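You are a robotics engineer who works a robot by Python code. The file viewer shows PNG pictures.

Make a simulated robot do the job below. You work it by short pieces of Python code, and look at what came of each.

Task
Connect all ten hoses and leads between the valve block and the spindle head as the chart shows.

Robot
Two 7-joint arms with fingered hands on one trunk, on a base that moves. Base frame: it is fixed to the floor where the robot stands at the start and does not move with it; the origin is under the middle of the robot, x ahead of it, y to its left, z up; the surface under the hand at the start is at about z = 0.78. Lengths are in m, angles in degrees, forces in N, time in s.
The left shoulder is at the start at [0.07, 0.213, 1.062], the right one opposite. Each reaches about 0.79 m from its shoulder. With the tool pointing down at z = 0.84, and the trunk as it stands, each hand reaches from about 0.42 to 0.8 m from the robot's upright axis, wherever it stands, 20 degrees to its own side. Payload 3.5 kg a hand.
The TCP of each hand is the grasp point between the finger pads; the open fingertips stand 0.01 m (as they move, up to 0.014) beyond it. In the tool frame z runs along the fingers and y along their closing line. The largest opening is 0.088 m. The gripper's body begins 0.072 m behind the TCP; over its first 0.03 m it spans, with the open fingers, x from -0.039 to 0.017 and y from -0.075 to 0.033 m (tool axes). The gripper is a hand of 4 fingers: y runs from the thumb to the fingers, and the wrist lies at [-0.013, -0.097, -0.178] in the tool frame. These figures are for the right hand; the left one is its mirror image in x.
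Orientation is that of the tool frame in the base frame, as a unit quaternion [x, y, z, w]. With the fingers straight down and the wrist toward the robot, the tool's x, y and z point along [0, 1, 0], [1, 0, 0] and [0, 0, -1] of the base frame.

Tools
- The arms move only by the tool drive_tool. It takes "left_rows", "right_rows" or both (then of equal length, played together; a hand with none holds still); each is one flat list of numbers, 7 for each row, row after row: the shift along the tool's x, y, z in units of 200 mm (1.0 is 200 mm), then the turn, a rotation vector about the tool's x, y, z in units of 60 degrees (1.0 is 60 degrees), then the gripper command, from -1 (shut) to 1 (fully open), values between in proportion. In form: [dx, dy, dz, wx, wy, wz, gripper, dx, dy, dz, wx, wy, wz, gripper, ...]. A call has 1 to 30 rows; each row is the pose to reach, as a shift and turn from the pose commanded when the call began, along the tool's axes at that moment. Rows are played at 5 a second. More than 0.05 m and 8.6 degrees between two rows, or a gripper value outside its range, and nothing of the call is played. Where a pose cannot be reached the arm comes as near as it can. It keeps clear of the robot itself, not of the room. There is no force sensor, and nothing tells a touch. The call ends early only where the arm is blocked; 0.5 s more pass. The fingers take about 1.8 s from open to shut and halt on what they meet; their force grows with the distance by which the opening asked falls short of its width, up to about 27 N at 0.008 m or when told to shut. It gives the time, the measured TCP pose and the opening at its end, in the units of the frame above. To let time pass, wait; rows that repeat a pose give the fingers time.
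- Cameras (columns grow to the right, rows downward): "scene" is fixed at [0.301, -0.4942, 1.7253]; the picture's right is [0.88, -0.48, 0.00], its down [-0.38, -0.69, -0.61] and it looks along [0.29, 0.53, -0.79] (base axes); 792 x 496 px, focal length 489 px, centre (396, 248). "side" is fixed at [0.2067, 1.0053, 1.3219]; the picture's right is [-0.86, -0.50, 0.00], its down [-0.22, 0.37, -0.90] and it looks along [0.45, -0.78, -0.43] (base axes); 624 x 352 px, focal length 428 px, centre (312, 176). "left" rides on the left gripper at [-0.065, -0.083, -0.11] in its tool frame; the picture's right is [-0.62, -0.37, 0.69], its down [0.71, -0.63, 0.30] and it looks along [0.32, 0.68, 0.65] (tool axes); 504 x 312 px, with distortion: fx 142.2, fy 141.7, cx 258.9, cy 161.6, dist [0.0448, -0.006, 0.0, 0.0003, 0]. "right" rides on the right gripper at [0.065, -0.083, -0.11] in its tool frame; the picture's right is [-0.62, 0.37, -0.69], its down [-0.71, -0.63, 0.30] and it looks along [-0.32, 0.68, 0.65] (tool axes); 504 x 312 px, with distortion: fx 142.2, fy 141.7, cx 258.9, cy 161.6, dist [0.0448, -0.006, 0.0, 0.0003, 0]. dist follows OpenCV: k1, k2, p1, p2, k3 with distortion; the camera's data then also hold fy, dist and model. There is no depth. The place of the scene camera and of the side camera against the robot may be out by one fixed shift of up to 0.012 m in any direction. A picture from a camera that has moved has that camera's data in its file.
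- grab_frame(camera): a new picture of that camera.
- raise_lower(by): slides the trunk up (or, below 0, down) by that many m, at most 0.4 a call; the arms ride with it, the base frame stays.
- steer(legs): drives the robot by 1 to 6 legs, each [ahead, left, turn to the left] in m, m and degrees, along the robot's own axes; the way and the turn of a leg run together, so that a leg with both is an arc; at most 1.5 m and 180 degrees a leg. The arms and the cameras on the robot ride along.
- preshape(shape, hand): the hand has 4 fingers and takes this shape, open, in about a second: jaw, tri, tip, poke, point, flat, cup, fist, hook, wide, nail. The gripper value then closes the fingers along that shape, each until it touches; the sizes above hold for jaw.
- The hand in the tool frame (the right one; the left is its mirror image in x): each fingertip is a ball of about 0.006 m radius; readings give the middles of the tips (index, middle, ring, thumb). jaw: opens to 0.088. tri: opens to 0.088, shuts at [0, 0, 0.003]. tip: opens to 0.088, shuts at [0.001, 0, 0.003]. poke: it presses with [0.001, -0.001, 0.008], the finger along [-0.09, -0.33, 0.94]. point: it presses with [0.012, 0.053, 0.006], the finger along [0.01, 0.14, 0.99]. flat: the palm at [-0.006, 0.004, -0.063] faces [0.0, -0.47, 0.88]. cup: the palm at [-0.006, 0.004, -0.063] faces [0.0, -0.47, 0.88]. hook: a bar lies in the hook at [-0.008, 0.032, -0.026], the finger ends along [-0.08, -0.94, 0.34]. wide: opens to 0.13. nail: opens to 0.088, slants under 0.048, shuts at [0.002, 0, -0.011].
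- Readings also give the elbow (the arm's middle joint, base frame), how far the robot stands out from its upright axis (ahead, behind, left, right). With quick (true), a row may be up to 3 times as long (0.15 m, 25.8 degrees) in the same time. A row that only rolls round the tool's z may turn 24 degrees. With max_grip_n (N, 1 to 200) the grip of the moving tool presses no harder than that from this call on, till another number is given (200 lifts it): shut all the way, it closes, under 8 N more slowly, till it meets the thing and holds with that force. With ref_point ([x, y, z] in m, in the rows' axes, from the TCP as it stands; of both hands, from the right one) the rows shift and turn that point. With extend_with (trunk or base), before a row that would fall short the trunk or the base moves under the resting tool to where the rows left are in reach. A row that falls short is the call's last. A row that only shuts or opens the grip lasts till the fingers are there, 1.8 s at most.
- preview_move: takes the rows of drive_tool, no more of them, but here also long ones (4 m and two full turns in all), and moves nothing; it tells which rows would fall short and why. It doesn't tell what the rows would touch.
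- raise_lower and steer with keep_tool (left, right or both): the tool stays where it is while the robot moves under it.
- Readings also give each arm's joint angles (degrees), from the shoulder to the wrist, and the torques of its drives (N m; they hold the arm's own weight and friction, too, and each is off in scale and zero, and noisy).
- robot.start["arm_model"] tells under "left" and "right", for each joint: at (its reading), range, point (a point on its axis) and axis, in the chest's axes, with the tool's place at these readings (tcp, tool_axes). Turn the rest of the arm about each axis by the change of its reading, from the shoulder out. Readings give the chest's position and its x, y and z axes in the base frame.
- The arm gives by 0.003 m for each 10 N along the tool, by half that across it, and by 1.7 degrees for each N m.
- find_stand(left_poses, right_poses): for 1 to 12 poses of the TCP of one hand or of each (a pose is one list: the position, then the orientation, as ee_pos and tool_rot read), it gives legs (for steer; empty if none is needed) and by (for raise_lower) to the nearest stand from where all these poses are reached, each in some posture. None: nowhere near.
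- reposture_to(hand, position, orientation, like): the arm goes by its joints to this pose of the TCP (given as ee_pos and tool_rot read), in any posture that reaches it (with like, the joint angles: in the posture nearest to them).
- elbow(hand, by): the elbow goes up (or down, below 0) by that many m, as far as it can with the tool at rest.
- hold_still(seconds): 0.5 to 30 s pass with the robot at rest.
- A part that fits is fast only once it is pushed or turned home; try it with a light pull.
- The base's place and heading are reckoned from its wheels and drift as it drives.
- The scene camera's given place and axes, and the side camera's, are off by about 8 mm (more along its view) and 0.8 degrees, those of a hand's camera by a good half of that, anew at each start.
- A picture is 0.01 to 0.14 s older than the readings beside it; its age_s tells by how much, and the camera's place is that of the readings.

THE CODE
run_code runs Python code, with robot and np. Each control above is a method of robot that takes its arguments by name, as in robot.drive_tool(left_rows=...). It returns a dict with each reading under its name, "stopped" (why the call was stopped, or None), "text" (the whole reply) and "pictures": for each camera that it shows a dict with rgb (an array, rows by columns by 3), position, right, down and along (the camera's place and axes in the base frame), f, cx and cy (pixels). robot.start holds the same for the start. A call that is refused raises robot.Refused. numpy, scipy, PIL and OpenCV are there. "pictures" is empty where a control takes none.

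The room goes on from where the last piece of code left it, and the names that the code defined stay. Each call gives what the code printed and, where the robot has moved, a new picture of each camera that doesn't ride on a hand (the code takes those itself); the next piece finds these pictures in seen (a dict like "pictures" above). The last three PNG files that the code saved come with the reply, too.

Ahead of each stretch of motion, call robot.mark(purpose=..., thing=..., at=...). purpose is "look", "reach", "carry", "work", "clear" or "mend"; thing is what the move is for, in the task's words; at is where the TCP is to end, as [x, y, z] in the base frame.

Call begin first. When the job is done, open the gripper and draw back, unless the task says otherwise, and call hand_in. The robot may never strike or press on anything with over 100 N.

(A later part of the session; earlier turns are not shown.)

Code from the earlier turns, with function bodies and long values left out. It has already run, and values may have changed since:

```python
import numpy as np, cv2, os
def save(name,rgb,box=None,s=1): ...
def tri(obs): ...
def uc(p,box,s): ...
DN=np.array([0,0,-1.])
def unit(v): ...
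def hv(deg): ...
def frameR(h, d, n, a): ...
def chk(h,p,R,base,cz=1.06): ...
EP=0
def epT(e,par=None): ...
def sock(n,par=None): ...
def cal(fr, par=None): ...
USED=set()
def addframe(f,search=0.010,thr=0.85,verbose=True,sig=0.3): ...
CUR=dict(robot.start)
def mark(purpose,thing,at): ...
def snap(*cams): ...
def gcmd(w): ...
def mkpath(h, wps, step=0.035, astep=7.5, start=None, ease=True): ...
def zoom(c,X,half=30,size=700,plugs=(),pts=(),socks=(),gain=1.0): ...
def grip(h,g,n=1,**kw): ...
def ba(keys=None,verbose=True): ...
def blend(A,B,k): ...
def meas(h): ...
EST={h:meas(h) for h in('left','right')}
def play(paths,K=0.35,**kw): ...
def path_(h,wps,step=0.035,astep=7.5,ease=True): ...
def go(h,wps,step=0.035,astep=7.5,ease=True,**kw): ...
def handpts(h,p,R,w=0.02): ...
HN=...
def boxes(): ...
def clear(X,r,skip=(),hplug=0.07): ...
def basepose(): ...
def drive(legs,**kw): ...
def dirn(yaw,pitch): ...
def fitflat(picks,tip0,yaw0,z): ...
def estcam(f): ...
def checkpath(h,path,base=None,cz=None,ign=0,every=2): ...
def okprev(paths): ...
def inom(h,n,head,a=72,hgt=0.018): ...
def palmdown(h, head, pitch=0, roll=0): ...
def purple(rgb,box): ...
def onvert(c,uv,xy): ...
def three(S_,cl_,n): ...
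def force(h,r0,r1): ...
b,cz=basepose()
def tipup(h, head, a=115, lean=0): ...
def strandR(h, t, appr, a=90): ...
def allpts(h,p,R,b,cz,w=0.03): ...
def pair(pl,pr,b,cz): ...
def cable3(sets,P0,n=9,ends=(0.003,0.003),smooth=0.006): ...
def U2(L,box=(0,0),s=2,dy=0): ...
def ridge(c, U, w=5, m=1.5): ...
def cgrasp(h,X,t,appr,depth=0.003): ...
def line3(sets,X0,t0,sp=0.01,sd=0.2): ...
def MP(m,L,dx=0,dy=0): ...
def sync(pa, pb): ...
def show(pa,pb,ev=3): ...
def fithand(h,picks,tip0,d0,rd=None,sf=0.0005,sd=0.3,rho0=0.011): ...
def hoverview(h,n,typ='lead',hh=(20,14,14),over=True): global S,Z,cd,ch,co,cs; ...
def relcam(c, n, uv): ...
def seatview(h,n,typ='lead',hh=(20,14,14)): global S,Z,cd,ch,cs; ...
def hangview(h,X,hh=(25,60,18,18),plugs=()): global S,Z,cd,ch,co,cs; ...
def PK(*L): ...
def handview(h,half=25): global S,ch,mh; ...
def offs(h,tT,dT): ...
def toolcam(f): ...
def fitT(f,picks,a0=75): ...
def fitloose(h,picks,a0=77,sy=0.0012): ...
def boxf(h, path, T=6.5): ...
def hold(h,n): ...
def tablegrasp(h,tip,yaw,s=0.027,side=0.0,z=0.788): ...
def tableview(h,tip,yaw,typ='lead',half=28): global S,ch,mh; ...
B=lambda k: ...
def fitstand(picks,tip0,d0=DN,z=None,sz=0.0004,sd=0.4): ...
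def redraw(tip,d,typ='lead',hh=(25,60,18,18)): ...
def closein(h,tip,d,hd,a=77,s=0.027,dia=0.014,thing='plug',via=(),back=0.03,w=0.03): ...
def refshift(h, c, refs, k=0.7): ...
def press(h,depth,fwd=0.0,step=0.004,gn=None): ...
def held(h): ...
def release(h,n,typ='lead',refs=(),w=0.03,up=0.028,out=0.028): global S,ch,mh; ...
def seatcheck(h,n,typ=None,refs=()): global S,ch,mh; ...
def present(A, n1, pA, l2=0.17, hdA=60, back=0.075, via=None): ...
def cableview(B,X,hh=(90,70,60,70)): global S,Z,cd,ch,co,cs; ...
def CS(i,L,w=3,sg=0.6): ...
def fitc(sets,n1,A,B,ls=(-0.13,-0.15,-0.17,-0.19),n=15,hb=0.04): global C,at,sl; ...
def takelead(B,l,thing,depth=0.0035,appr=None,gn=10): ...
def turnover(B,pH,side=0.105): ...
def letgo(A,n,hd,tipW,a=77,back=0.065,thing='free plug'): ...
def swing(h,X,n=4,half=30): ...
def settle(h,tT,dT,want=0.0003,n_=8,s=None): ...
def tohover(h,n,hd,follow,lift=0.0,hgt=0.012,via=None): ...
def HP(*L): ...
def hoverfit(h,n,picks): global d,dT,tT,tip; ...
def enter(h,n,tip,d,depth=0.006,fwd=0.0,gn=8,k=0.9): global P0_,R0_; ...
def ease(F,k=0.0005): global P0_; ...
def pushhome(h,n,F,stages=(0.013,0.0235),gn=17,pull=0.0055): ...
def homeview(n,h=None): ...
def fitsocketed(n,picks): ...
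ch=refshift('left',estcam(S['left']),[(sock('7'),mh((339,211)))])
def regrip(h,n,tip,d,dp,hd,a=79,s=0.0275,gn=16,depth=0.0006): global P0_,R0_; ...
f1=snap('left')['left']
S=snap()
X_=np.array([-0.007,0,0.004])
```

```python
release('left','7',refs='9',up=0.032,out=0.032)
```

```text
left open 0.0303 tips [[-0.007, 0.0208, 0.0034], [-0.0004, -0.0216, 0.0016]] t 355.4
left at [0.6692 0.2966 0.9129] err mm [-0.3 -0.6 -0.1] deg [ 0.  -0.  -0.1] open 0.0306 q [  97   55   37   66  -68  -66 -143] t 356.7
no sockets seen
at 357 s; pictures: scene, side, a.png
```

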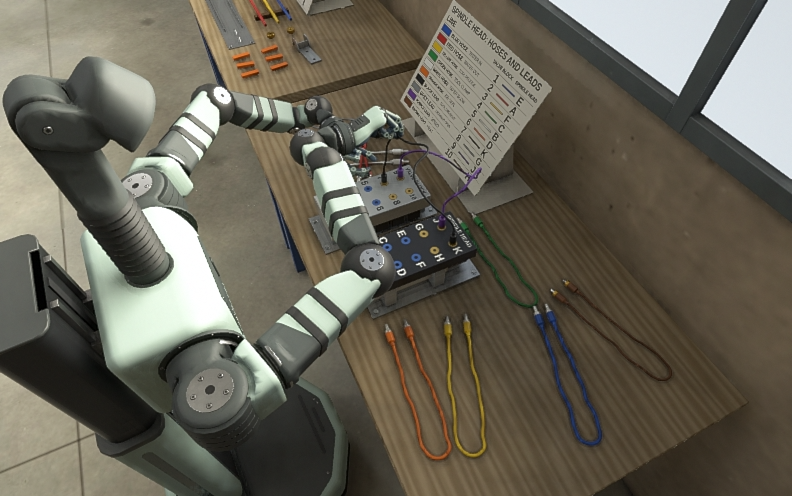

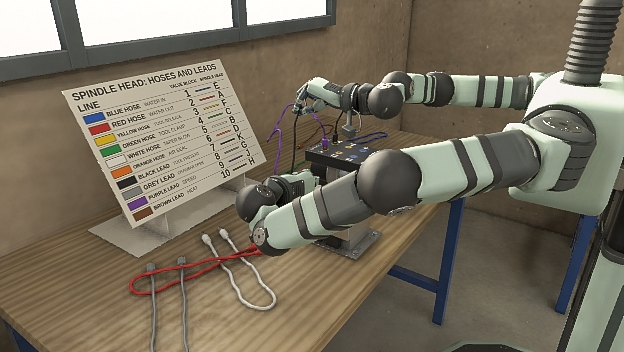

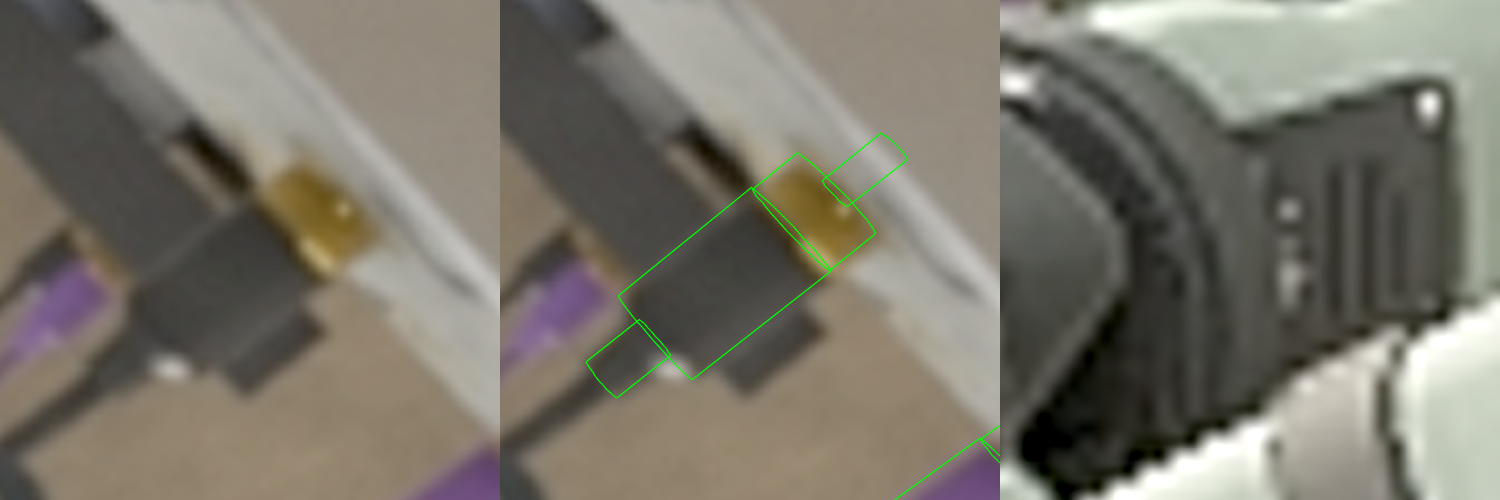

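```python
USED.add('7')
save('a.png',S['scene']['rgb'],(330,90,530,270),5); save('b.png',S['right']['rgb'],s=2)
cs=cal(S['scene']); Zb=zoom(cs,np.array([0.91,-0.17,0.788]),30,700,gain=1.6); save('c.png',Zb[0])
for x in boxes(): print(x)
```

```text
('valve', array([0.648, 0.251, 0.82 ]), np.float64(-0.07071500740517538), array([0.13  , 0.06  , 0.0403]))
('vplate', array([0.648, 0.251, 0.782]), np.float64(-0.07071500740517538), array([0.155, 0.062, 0.005]))
('spindle', array([0.633 , 0.0414, 0.838 ]), np.float64(-0.07058886209133075), array([0.13  , 0.06  , 0.0584]))
('nose', array([0.4734, 0.0527, 0.835 ]), np.float64(-0.07058886209133075), array([0.04 , 0.036, 0.036]))
('table', array([0.75, 0.1 , 0.76]), np.float64(-0.07071500740517538), array([0.33 , 0.62 , 0.021]))
('chart', array([0.99, 0.32, 0.95]), np.float64(-0.07071500740517538), array([0.1 , 0.22, 0.2 ]))
at 357 s; pictures: a.png, b.png, c.png
```

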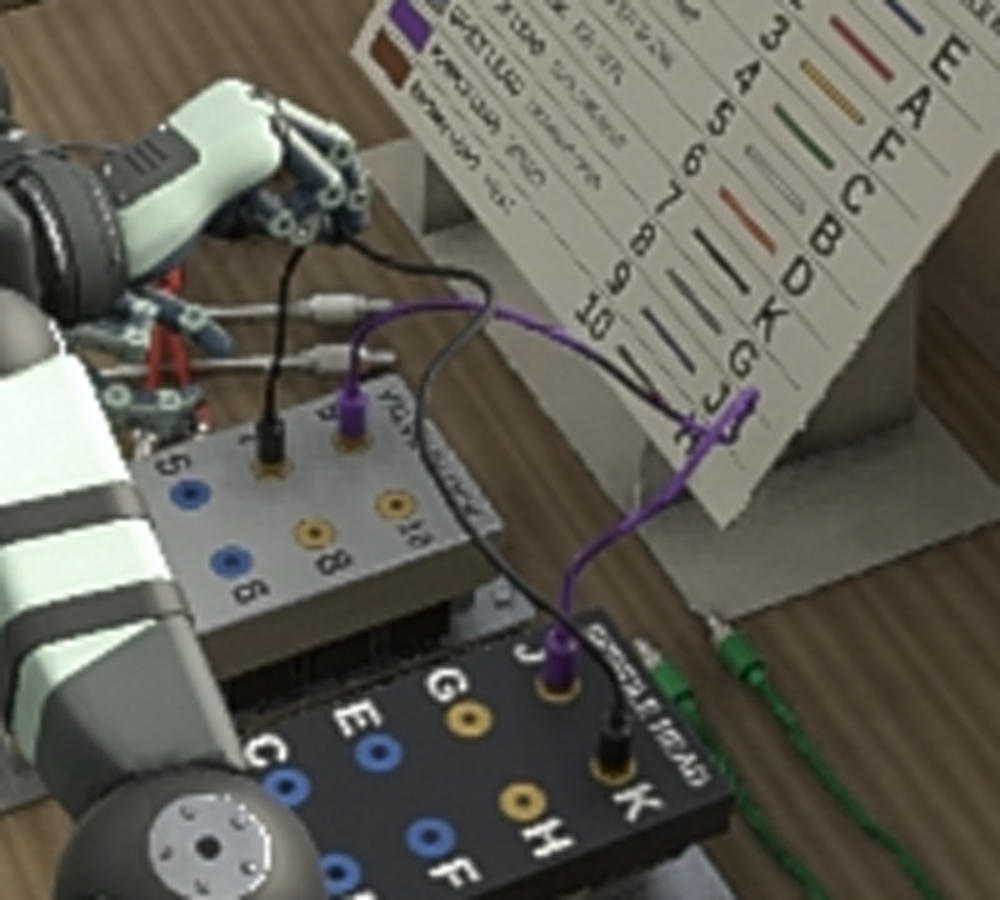

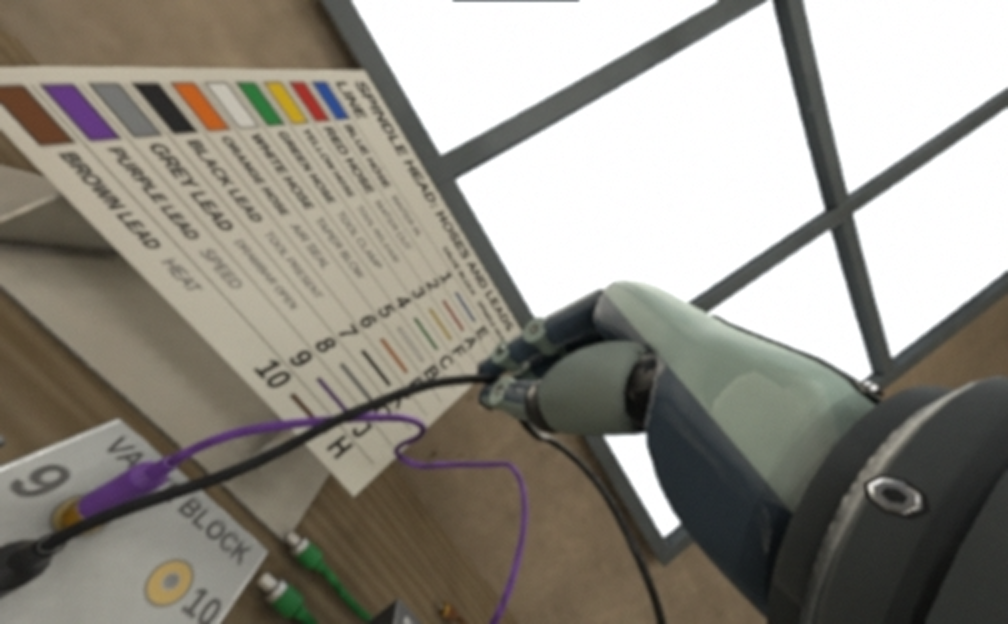

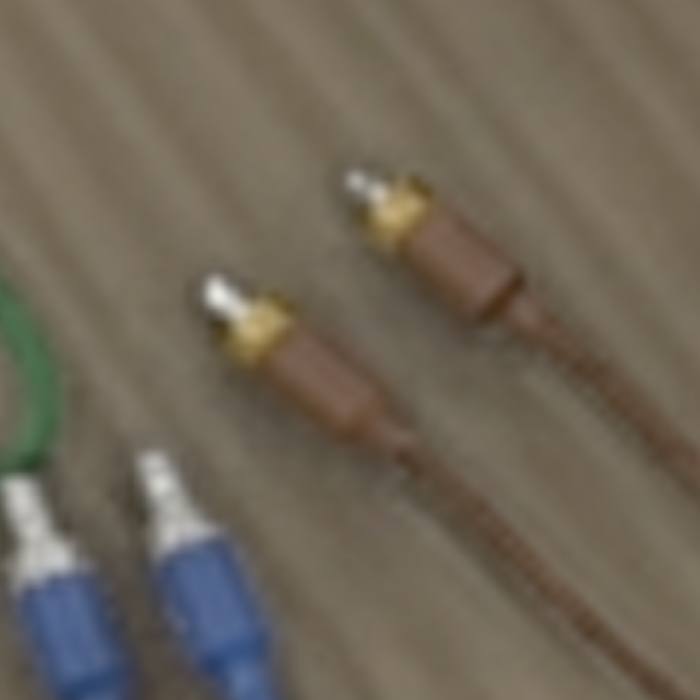

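```python
def gap(h,n,hd,a,used,hgt=0.014,w=0.024):
    global USED
    U=USED; USED=set(used); p,R=inom(h,n,hd,a,hgt); X,r=handpts(h,p,R,w)
    c=[x for x in clear(X,r) if x[1] not in HN[:11] or x[2] in USED][0]; USED=U; return c
def scan(n,used,a=76,hands=('left','right'),hgt=0.014,lo=0.0):
    for h in hands:
        out=[]
        for hd in range(-100,101,8):
            c=gap(h,n,hd,a,used,hgt)
            if c[0]>lo: out.append('%d:%.0f(%s/%s)'%(hd,c[0]*1000,c[1],c[2]))
        print(n,h,' '.join(out))
scan('10',['9','7','J','K'],lo=-0.004); scan('10',['9','7','J','K','H'],lo=-0.004); scan('H',['9','7','J','K','10'])
scan('8',['9','7','J','K','10','H'],lo=-0.004); scan('G',['9','7','J','K','10','H','8'],lo=-0.004); scan('G',['9','7','J','K'],lo=-0.004)
```

```text
10 left -92:-2(idx3/7) 52:5(cam/valve)
10 right -12:-0(idx3/7) -4:-2(idx2/7) 92:2(flange/spindle) 100:2(wrist/chart)
10 left -92:-2(idx3/7) 52:5(cam/valve)
10 right -12:-0(idx3/7) -4:-2(idx2/7) 92:2(flange/spindle) 100:2(wrist/chart)
H left -44:1(cam/valve) -36:8(cam/valve) -28:11(th3/spindle) -20:11(th3/spindle) -12:3(strut/spindle) 52:5(cam/spindle) 60:12(th3/spindle) 68:12(mid/K) 76:10(idx1/K) 84:5(idx1/K)
H right -12:11(th3/spindle) -4:11(th3/spindle) 4:13(th3/spindle) 12:15(palm1/spindle) 20:17(palm1/spindle) 28:19(th2/spindle) 36:19(th2/spindle) 44:18(th/K) 52:16(th/K) 60:14(th/K) 68:12(th/K) 76:9(th1/K) 84:4(th1/K)
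8 left -84:-3(th2/9) -76:0(th3/7) -68:-3(th3/7) -28:-0(th1/7) -20:1(th1/7) -12:2(strut/valve) 52:5(cam/valve)
8 right -92:-1(idx2/9) -84:-2(idx2/9) -12:2(idx1/7) -4:3(wrist/spindle)
G left -100:0(th1/J) -12:-1(cam/valve) -4:7(idx1/H) 4:2(idx1/H) 76:-2(idx2/K) 84:-1(idx2/K)
G right -76:7(cam/valve) -68:12(th3/spindle) -60:4(cam/spindle) 4:3(strut/spindle) 12:1(th1/H) 20:-0(th1/H) 60:-3(th3/H) 68:0(th3/H) 76:-3(th2/K)
G left -100:0(th1/J) -12:-1(cam/valve) -4:11(th3/spindle) 4:11(th3/spindle) 76:-2(idx2/K) 84:-1(idx2/K)
G right -76:7(cam/valve) -68:12(th3/spindle) -60:4(cam/spindle) 4:3(strut/spindle) 12:11(th3/spindle) 20:11(th3/spindle) 28:11(th3/spindle) 36:11(th3/spindle) 44:11(th3/spindle) 52:11(th3/spindle) 60:8(th2/K) 68:2(th2/K) 76:-3(th2/K)
at 357 s; pictures: none, as the robot has not moved
```

```python
tbn,ybn=fitflat([(cs,0.0,Zb[1]((208,283)),.5),(cs,0.016,Zb[1]((278,348)),.5),(cs,0.038,Zb[1]((370,418)),.6),(cs,None,Zb[1]((400,443)),.5)],np.array([0.895,-0.15]),98,0.788)
pg,Rg=tablegrasp('right',tbn,ybn); print(pg)
def topR(h,hd,a=30,d=DN):
    # fingers down along the plug, the hand leaning away by a; the lead leaves on the index side
    n=unit(hv(hd)-(hv(hd)@d)*d); return frameR(h,-d,n,180-a)
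for bb,c_ in (((0.131,0.043,0),1.065),((0.131,0.043,0),0.98),((0.18,0.043,0),1.065),((0.18,0.043,0),1.0),((0.17,0.1,0),1.03)):
    o=[]
    for h,p,R in (('right',pg,Rg),('right',pg+[0,0,0.08],Rg),('right',np.array([0.68,0.23,1.43]),tipup('right',65,92)),('left',sock('10')+[0,0,0.04],topR('left',-70)),('left',sock('1')+[0,0,0.04],topR('left',-70)),('right',sock('H')+[0,0,0.04],topR('right',90)),('right',sock('B')+[0,0,0.04],topR('right',90))):
        q,e,m=chk(h,p,R,bb,c_); o.append('m%d e%.3f'%(m,e))
    print(bb,c_,o)
print(topR('right',90).round(2))
```

```text
flat [  0.8948  -0.1449 100.7676] [ 0.5  1.  -0.2 -0.9 -0.2 -0.1 -0.1]
[ 0.8998 -0.1714  0.788 ]
(0.131, 0.043, 0) 1.065 ['m21 e0.023', 'm21 e0.016', 'm11 e0.000', 'm41 e0.000', 'm3 e0.000', 'm33 e0.000', 'm5 e0.000']
(0.131, 0.043, 0) 0.98 ['m21 e0.015', 'm18 e0.017', 'm0 e0.031', 'm38 e0.000', 'm5 e0.000', 'm25 e0.000', 'm10 e0.000']
(0.18, 0.043, 0) 1.065 ['m30 e0.000', 'm30 e0.000', 'm16 e0.000', 'm29 e0.000', 'm0 e0.053', 'm23 e0.000', 'm0 e0.037']
(0.18, 0.043, 0) 1.0 ['m30 e0.000', 'm29 e0.000', 'm3 e0.000', 'm30 e0.000', 'm0 e0.042', 'm25 e0.000', 'm0 e0.008']
(0.17, 0.1, 0) 1.03 ['m34 e0.000', 'm34 e0.000', 'm16 e0.000', 'm32 e0.000', 'm0 e0.067', 'm20 e0.000', 'm0 e0.040']
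[[ 0.    1.    0.  ]
 [ 0.87 -0.    0.5 ]
 [ 0.5   0.   -0.87]]
at 357 s; pictures: none, as the robot has not moved
```

```python
pR,RR=EST['right']; RR2=strandR('right',dirn(110,0),dirn(20,-50))
pb=path_('right',[(np.array([0.76,0.222,1.04]),blend((pR,RR),(pR,RR2),0.55)[1],None),(np.array([0.808,0.22,1.005]),RR2,None)],step=0.02)
pL,RL=EST['left']; Rs=topR('left',-70); ps=np.array([0.615,0.36,0.99])
pa=path_('left',[(pL-0.02*hv(-48)+[0,0,0.03],RL,None),(ps+[0.01,0.0,0.0],palmdown('left',-30,-45,0),None),(ps,Rs,None)],astep=8.2)
checkpath('left',pa); checkpath('right',pb); show(pa,pb,4)
if okprev({'left':pa,'right':pb}):
    mark('carry','slack of the black lead, behind the blocks',pb[-1][0])
    n=len(pb); pR,RR=pb[-1][:2]
    pb2=[(pR,RR,gcmd(w)) for w in (0.008,0.017,0.026,0.032)]+mkpath('right',[(pR-0.045*RR[:,2]+[0,0,0.02],RR,gcmd(0.032)),(np.array([0.76,0.06,1.07]),blend((pR,RR),(pR,Rg),0.5)[1],None)],0.035,7.5,start=(pR,RR))
    pb2=pb2[:4]+[(p,R,gcmd(0.032)) for p,R,g in pb2[4:]]
    play({'left':pa[:n],'right':pb},K=0)
    mark('clear','black lead',pb2[-1][0]); play({'left':pa[n:] or hold('left',1),'right':pb2})
```

```text
left rows 24 min margin 10 ikerr 0.000 closest 0.032 ('th', '7', 0)
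right rows 8 min margin 10 ikerr 0.000 closest 0.056 ('mid', 'chart', 7)
0 [0.664 0.302 0.924] [0.709 0.223 1.049] d 0.155 L m23 e0.000 R m0 e0.007 gap 0.078 knR/cam
4 [0.644 0.331 0.964] [0.777 0.221 1.032] d 0.186 L m34 e0.000 R m11 e0.000 gap 0.066 ringA/cam
8 [0.634 0.349 0.981] [0.808 0.22  1.005] d 0.218 L m40 e0.000 R m12 e0.000 gap 0.070 idx1/cam
12 [0.628 0.359 0.989] [0.808 0.22  1.005] d 0.228 L m27 e0.000 R m12 e0.000 gap 0.076 idx1/cam
16 [0.622 0.36  0.99 ] [0.808 0.22  1.005] d 0.233 L m19 e0.000 R m12 e0.000 gap 0.086 idx1/cam
20 [0.617 0.36  0.99 ] [0.808 0.22  1.005] d 0.237 L m21 e0.000 R m12 e0.000 gap 0.100 idx/cam
23 [0.615 0.36  0.99 ] [0.808 0.22  1.005] d 0.239 L m17 e0.000 R m12 e0.000 gap 0.106 idx/cam
left at [0.6366 0.345  0.979 ] err mm [ 0.6 -0.5  0.9] deg [-0.   0.1 -0.3] open 0.0306 q [ 146   73    0   98  -48  -43 -121] t 359.4
right at [0.8072 0.2199 1.0055] err mm [-0.8 -0.1  0.5] deg [ 0.1 -0.1 -0.4] open 0.0002 q [ 84  -6 108  62  18  50 -96] t 359.4
left at [0.6152 0.3592 0.9902] err mm [ 0.2 -0.8  0.2] deg [ 0.   0.1 -0.1] open 0.0306 q [157   2 -46 120 -50  -3  12] t 363.6
right at [0.7602 0.0601 1.0704] err mm [0.2 0.1 0.4] deg [ 0.   0.1 -0.1] open 0.0323 q [ 94   6 134  69  83  50 -64] t 363.6
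at 364 s; pictures: scene, side
```

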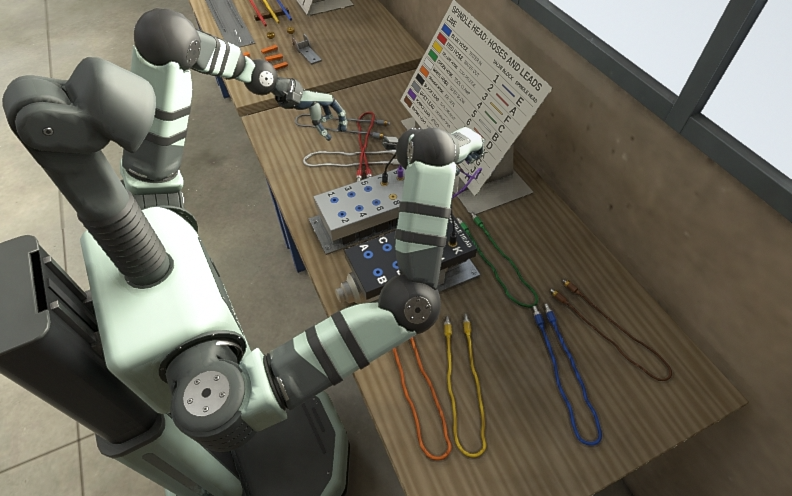

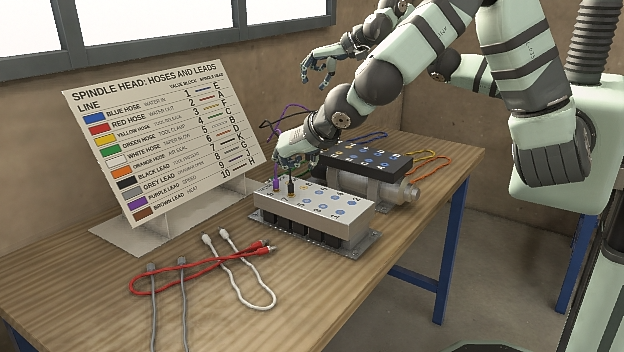

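```python
def redrive(legs,thing,**kw):
    global b,cz,S
    mark('reach',thing,EST['right'][0]+[legs[0][0],legs[0][1],0]); drive(legs,**kw); S=snap()
    n=sum(addframe(S[h],0.012,thr=0.88) for h in('left','right'))
    if n>=4: ba(verbose=False)
    for h in EST: EST[h]=meas(h)
    b,cz=basepose(); print(b,cz,epT(EP)[1])
redrive([[0.045,0,0]],'brown lead')
save('a.png',np.hstack([S['left']['rgb'],S['right']['rgb']]),s=1.8)
```

```text
[0.175, 0.0434, -0.1] [0.1758, 0.0406, 1.0643] 365.2
left [('3', [-0.7, -1.9]), ('4', [-0.9, -2.2]), ('5', [-0.3, -1.9]), ('6', [-0.5, -2.3]), ('8', [-0.1, -2.4]), ('10', [0.2, -2.4])]
right []
(np.float64(0.17491789005357392), np.float64(0.043103045349756716), np.float64(-0.05263349215148921)) 1.0643 [0.0021 0.0025 0.    ]
at 365 s; pictures: scene, side, a.png
```

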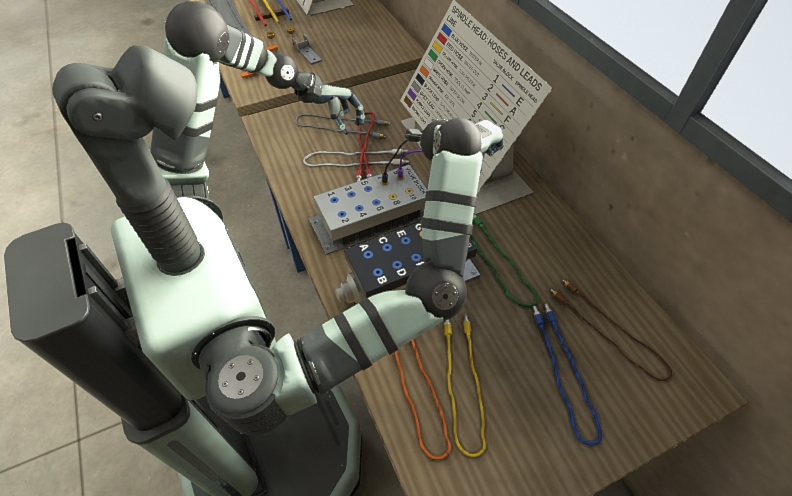

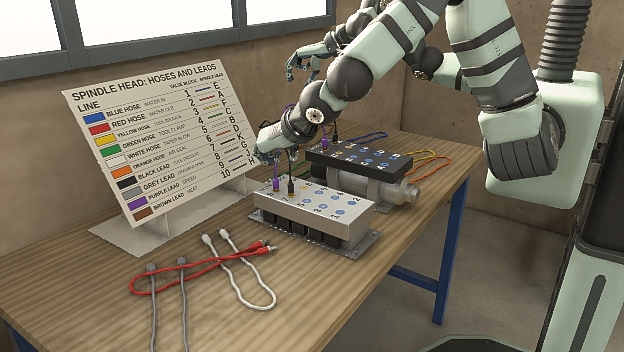

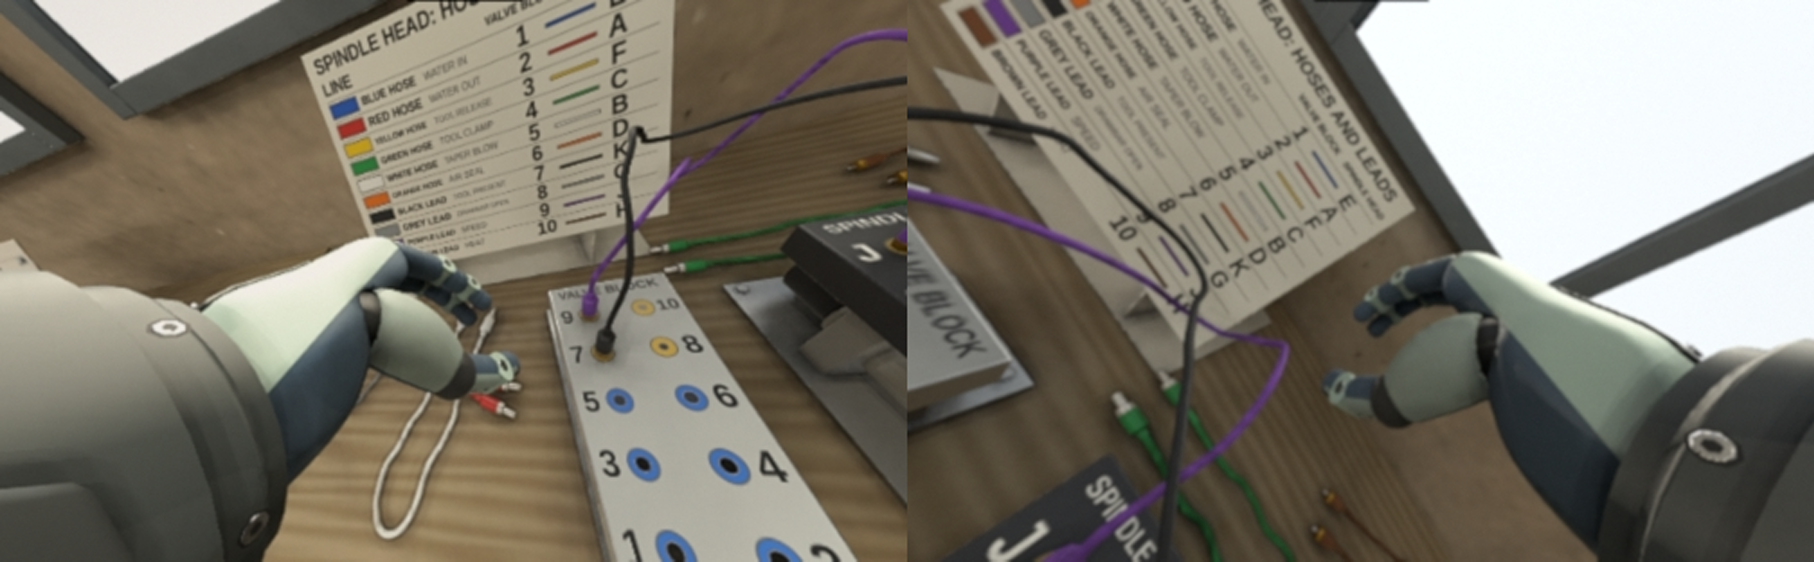

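```python
pg,Rg=tablegrasp('right',tbn,ybn); pR,RR=EST['right']
pb=path_('right',[(np.array([0.86,-0.11,1.0]),blend((pR,RR),(pR,Rg),0.75)[1],gcmd(0.026)),(pg+[0,0,0.10],Rg,None),(pg+[0,0,0.045],Rg,None)])
checkpath('right',pb)
if okprev({'right':pb}): mark('reach','brown lead, first plug',pg); play({'right':pb})
tableview('right',tbn,ybn)
save('b.png',np.hstack([cv2.resize(S['scene']['rgb'][110:260,360:510],None,fx=4,fy=4,interpolation=cv2.INTER_CUBIC),cv2.resize(S['side']['rgb'][70:220,230:380],None,fx=4,fy=4,interpolation=cv2.INTER_CUBIC)]))
```

```text
right rows 13 min margin 9 ikerr 0.000 closest 0.042 ('idx', 'table', 12)
right at [ 0.8992 -0.1721  0.833 ] err mm [-0.7 -0.6 -0. ] deg [-0.1 -0.2 -0.2] open 0.0261 q [ 90  16  92  26  54   1 -91] t 368.8
at 369 s; pictures: scene, side, a.png, b.png
```

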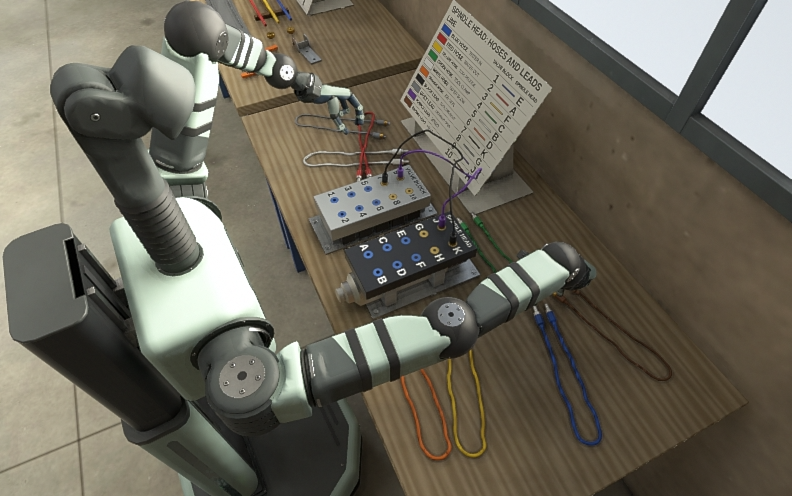

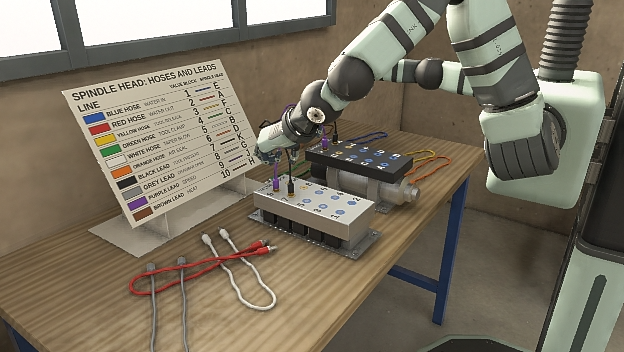

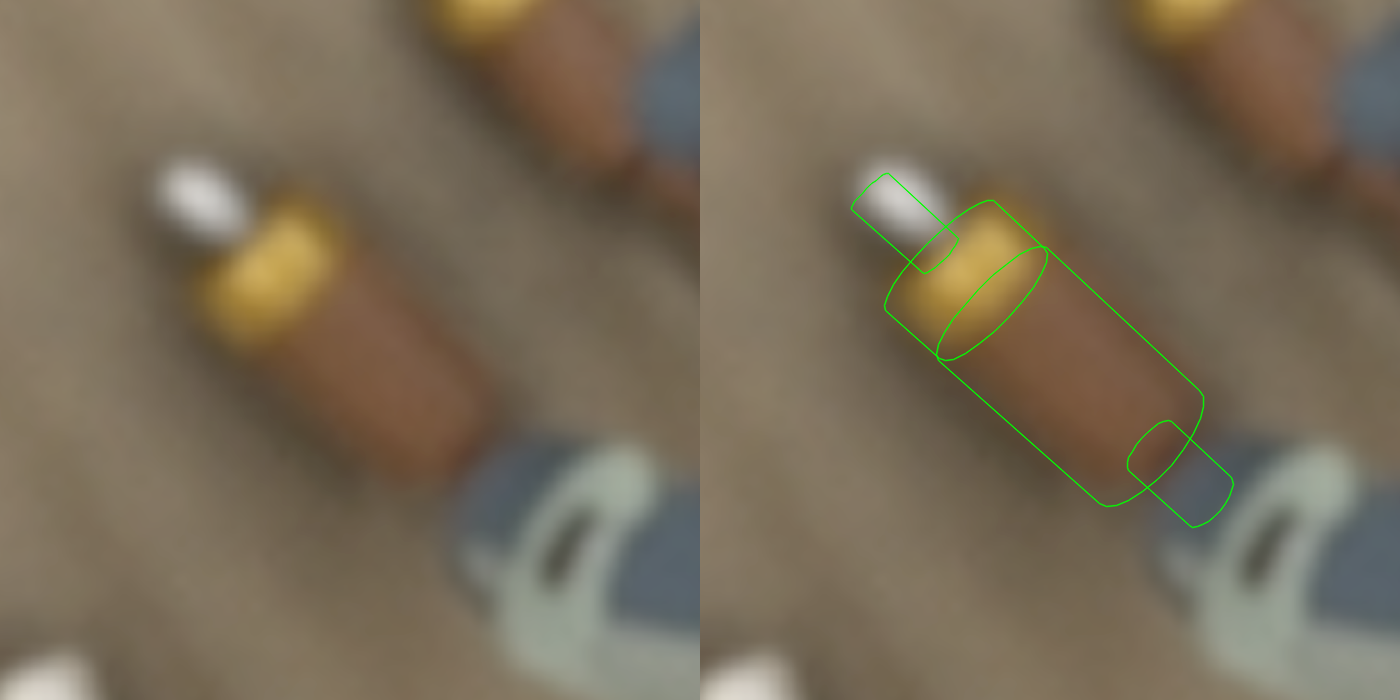

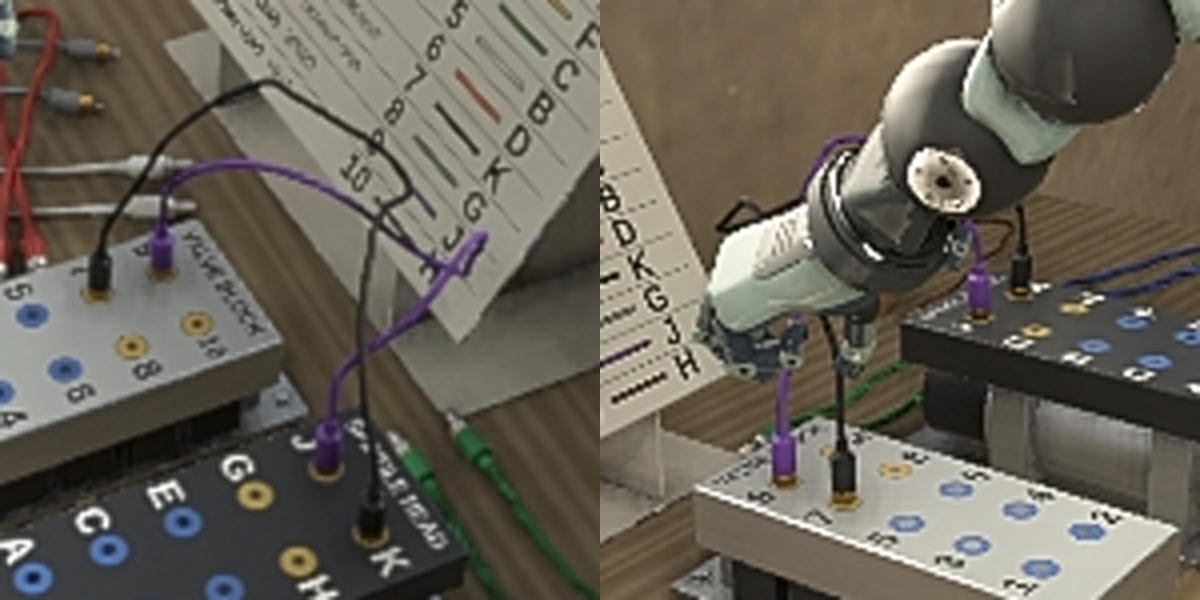

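```python
def pick(h,tip,yaw,s=0.027,side=0.0,z=0.788,gn=12):
    pg,Rg=tablegrasp(h,tip,yaw,s,side,z); r0=dict(CUR)
    go(h,[(pg+[0,0,0.012],Rg,None),(pg,Rg,None)],step=0.014,K=0); print('force',force(h,r0,CUR)[0])
    grip(h,-1,n=2,max_grip_n=gn); print(CUR[h+'_fingertips']); handview(h)
tbn,ybn=fitflat([(ch,0.0,mh((172,180)),.5),(ch,0.016,mh((297,298)),.4),(ch,0.038,mh((448,440)),.7)],tbn,ybn,0.788)
pick('right',tbn,ybn)
```

```text
flat [ 0.8957 -0.1445 99.8144] [ 0.3  0.4 -0.4 -0.4  0.2  0.2]
right at [ 0.8995 -0.1696  0.7885] err mm [-0.8  1.5  0.5] deg [-0.2 -0.1  0.4] open 0.0263 q [ 86  14  89  22  48  -1 -91] t 370.3
force [ 0.6 -0.2 -4.4]
right open 0.0095 tips [[0.0065, 0.0105, 0.0026], [0.0, -0.0158, 0.0034]] t 371.2
[[0.0065, 0.0105, 0.0026], [-0.0065, 0.0087, 0.0033], [-0.021, -0.0071, -0.047], [0.0, -0.0158, 0.0034]]
at 371 s; pictures: scene, side, a.png
```

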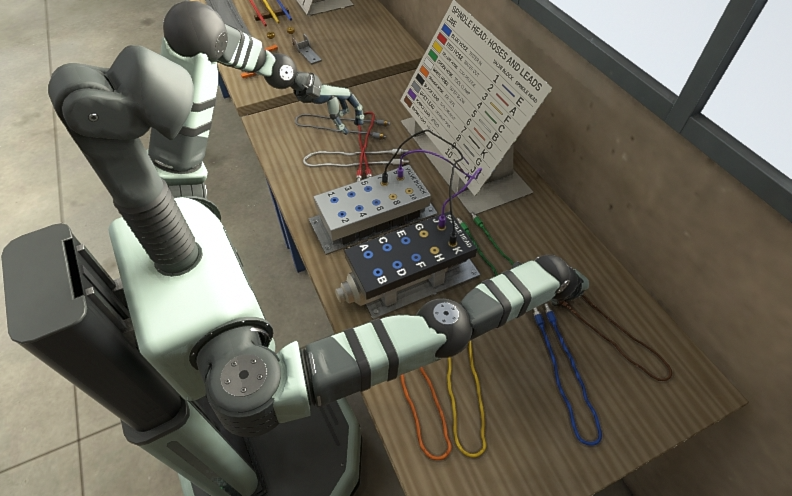

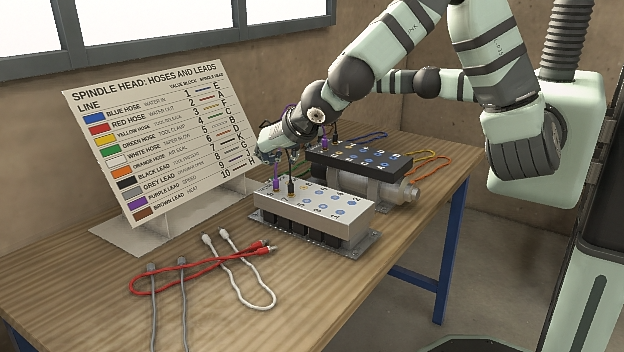

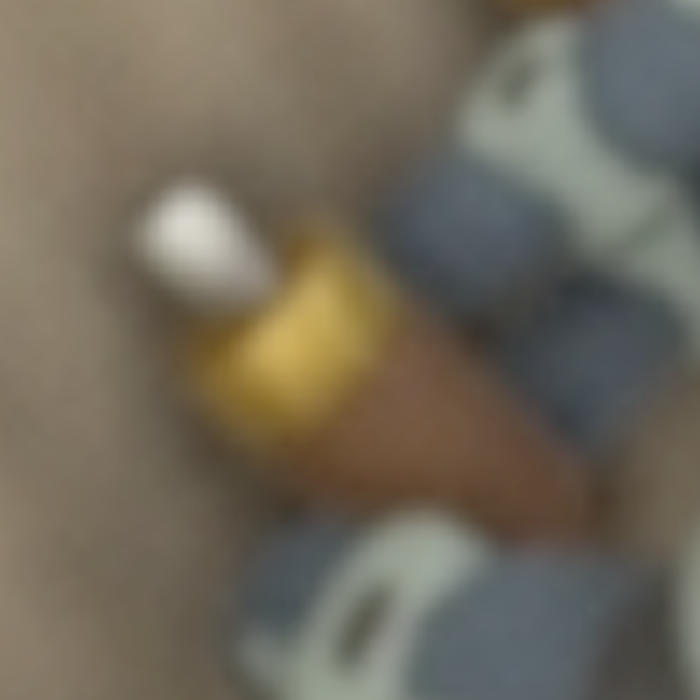

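```python
EST['right']=blend(EST['right'],meas('right'),0.5); p0,R0=EST['right']; RU=tipup('right',62,92); B=lambda k:blend((p0,R0),(p0,RU),k)[1]
pb=hold('right',2)+path_('right',[(p0+[0,-0.002,0.03],B(0.03),None),(np.array([0.89,-0.21,0.92]),B(0.4),None),(np.array([0.875,-0.24,1.06]),B(0.8),None),(np.array([0.86,-0.21,1.24]),RU,None),(np.array([0.84,-0.17,1.39]),RU,None)],step=0.03)
checkpath('right',pb,ign=3)
if okprev({'right':pb}):
    mark('carry','brown lead',pb[-1][0]); play({'right':pb}); print(CUR['right_fingertips'])
handview('right')
```

```text
right rows 26 min margin 18 ikerr 0.000 closest 0.011 ('th1', 'table', 0)
right at [ 0.8408 -0.1706  1.3902] err mm [ 0.8 -0.6  0.2] deg [0.2 0.2 0. ] open 0.0052 q [124  34 115  45  53  -4  -8] t 377.6
[[0.0074, 0.0079, 0.0035], [-0.0073, 0.0075, 0.0035], [-0.0208, -0.0035, -0.0551], [0.0006, -0.0127, 0.0036]]
at 379 s; pictures: scene, side, a.png
```

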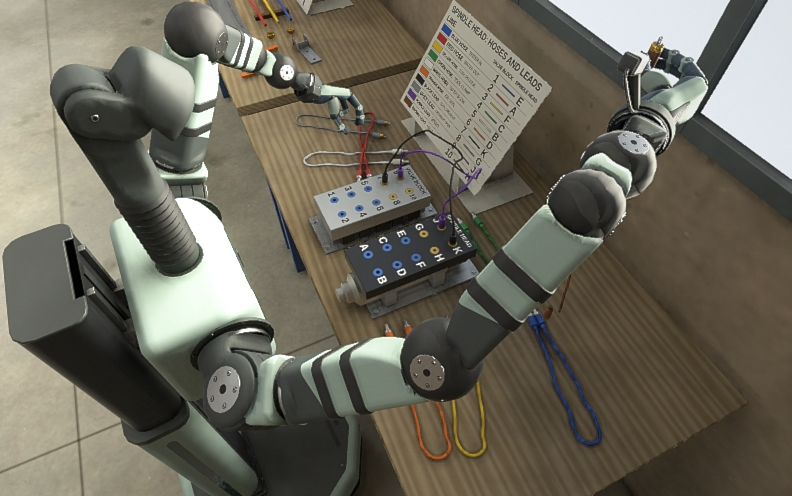

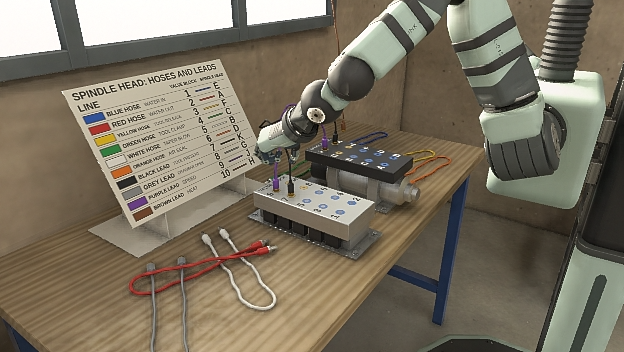

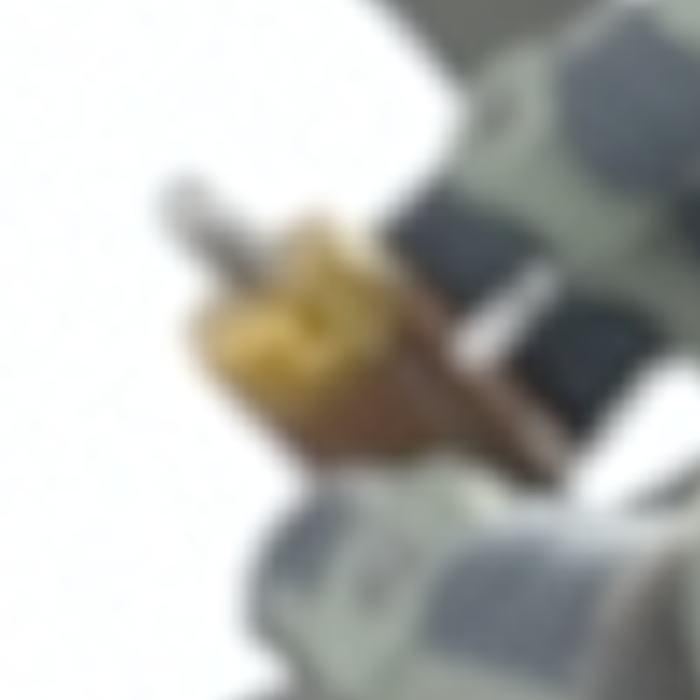

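```python
RU2=tipup('right',70,92)
pb=path_('right',[(np.array([0.72,-0.15,1.47]),None,None),(np.array([0.625,0.0,1.50]),RU2,None),(np.array([0.625,0.14,1.485]),None,None),(np.array([0.645,0.235,1.45]),None,None)],step=0.04,ease=False)
pb=boxf('right',pb); checkpath('right',pb); show(hold('left',1),pb,6)
if okprev({'right':pb}):
    mark('carry','brown lead, its hanging plug over the valve block',pb[-1][0]); play({'right':pb})
TR=[snap('left','scene') for i in range(5)]
save('a.png',np.vstack([np.hstack([f['scene']['rgb'][130:250,310:450] for f in TR]),np.hstack([f['left']['rgb'][150:270,310:450] for f in TR])]),s=2.4)
```

```text
right rows 21 min margin 16 ikerr 0.000 closest 0.349 ('ringA', 'chart', 20)
0 [0.66  0.361 0.991] [ 0.837 -0.17   1.393] d 0.689 L m17 e0.000 R m19 e0.000 gap 0.576 cam/th1
6 [0.66  0.361 0.991] [ 0.719 -0.132  1.464] d 0.686 L m17 e0.000 R m5 e0.000 gap 0.548 cam/th
12 [0.66  0.361 0.991] [0.628 0.052 1.493] d 0.591 L m17 e0.000 R m13 e0.000 gap 0.425 cam/th
18 [0.66  0.361 0.991] [0.641 0.222 1.456] d 0.485 L m17 e0.000 R m16 e0.000 gap 0.309 j5/th1
20 [0.66  0.361 0.991] [0.645 0.235 1.45 ] d 0.476 L m17 e0.000 R m16 e0.000 gap 0.298 j5/th1
right at [0.6459 0.2335 1.449 ] err mm [ 0.9 -1.5 -1. ] deg [ 0.  -0.2 -0.1] open 0.0038 q [146  -5 109  53  59  15  37] t 387.8
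at 390 s; pictures: scene, side, a.png
```

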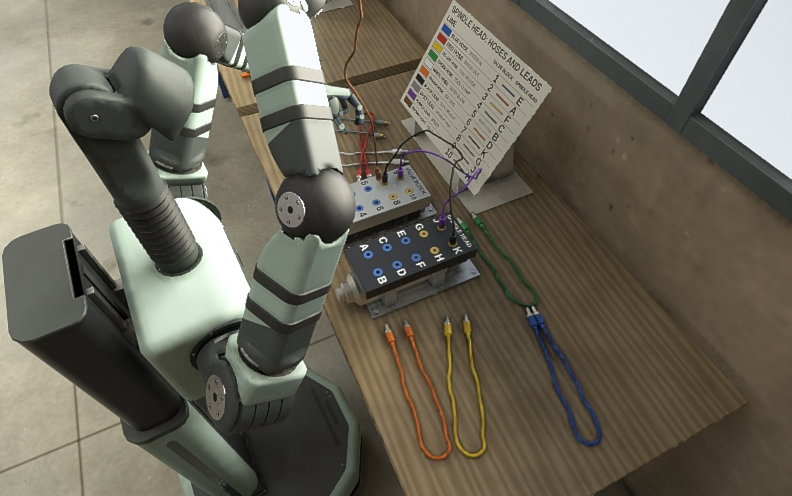

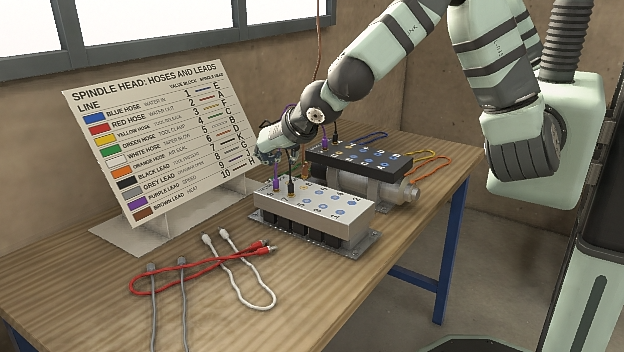

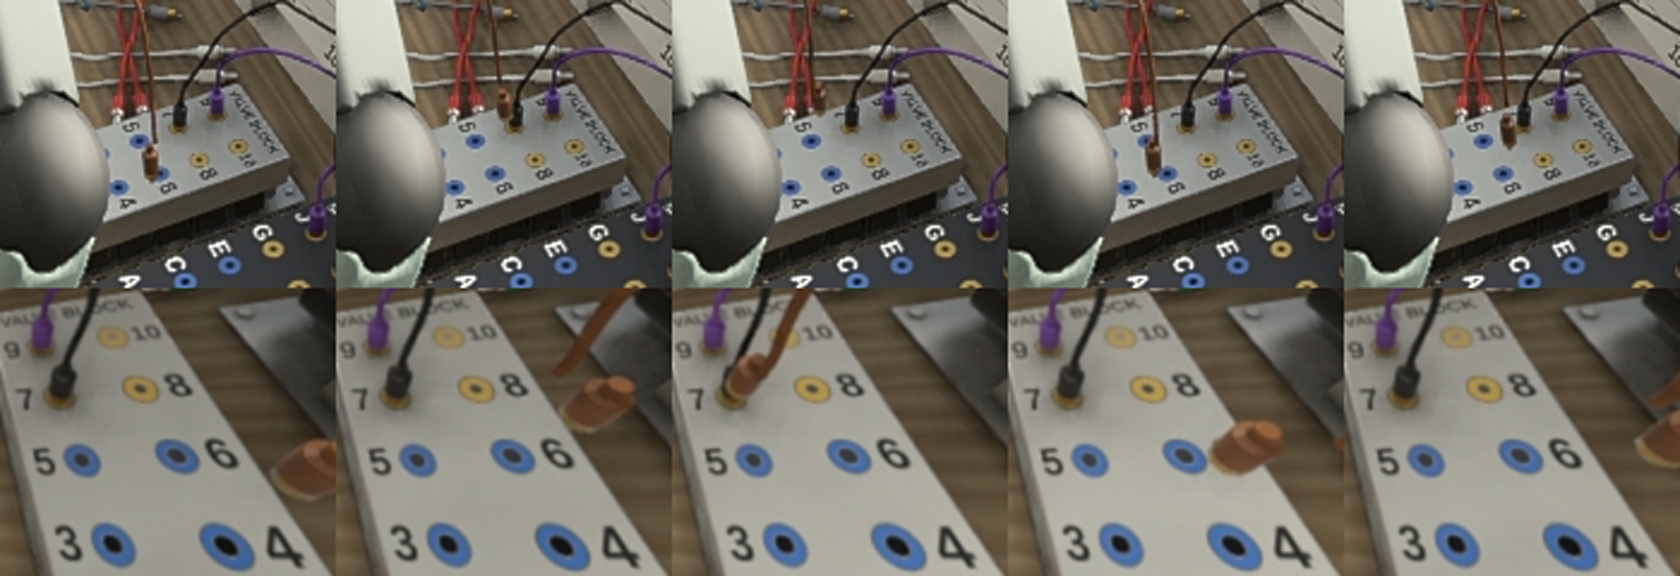

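```python
cs=cal(TR[0]['scene']); cl=estcam(TR[0]['left'])
U=[uc(u,(310,130),2.4) for u in [(151,163),(503-336,104),(820-672,99),(1153-1008,158),(1508-1344,131)]]
V=[uc((x,y-288),(310,150),2.4) for x,y in [(315,468),(598-336,402),(748-672,375),(1247-1008,448),(1665-1344,440)]]
print(np.array([tri([(cs,u),(cl,v)])[0] for u,v in zip(U,V)]))
print(onvert(cs,np.mean(U,0),EST['right'][0][:2]))
```

```text
[[0.6257 0.2015 0.9084]
 [0.6495 0.2243 0.9492]
 [0.6705 0.2754 0.9178]
 [0.6332 0.2183 0.8999]
 [0.6368 0.2078 0.9351]]
[0.648  0.2332 0.9131]
at 390 s; pictures: none, as the robot has not moved
```

```python
mark('carry','brown lead, its hanging plug onto the valve top',[0.664,0.232,1.417])
go('right',[(np.array([0.658,0.233,1.429]),None,None),(np.array([0.664,0.232,1.418]),None,None)],step=0.0045)
```

```text
right at [0.6649 0.2307 1.4178] err mm [ 0.9 -1.3 -0.2] deg [ 0.  -0.2 -0.1] open 0.005 q [141  -2 107  62  57  19  39] t 392.6
at 393 s; pictures: scene, side
```

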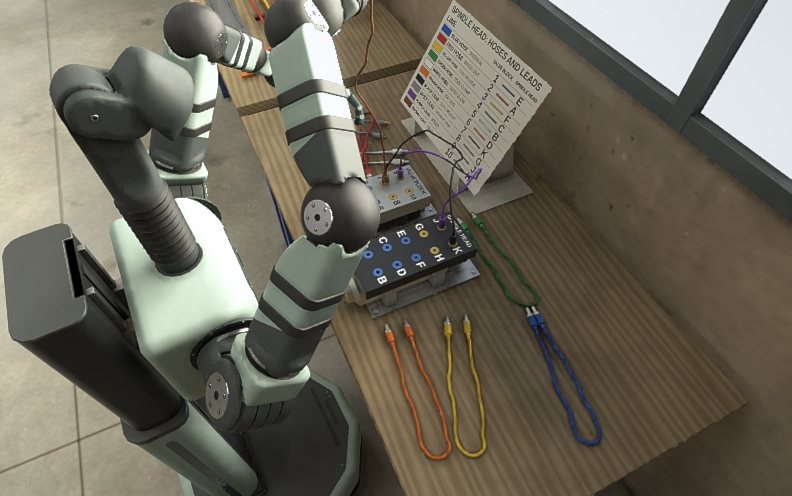

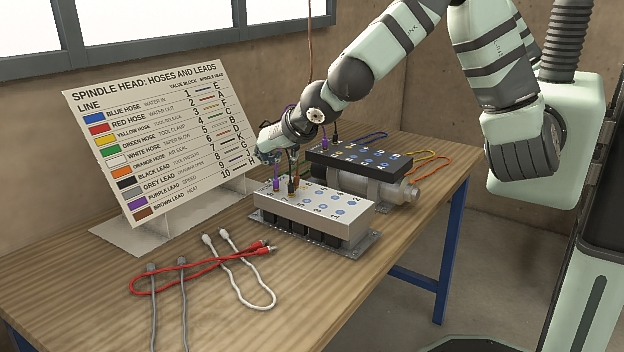

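```python
X=np.array([0.664,0.232,0.882]); hangview('left',X,hh=(32,20,24,24))
```

```text
loc left ['3', '4', '5', '6', '8', '10'] shift mm [-1.2 -0.9 -0.9] deg [-0.02  0.05 -0.02] rms px 0.09
at 394 s; pictures: a.png
```

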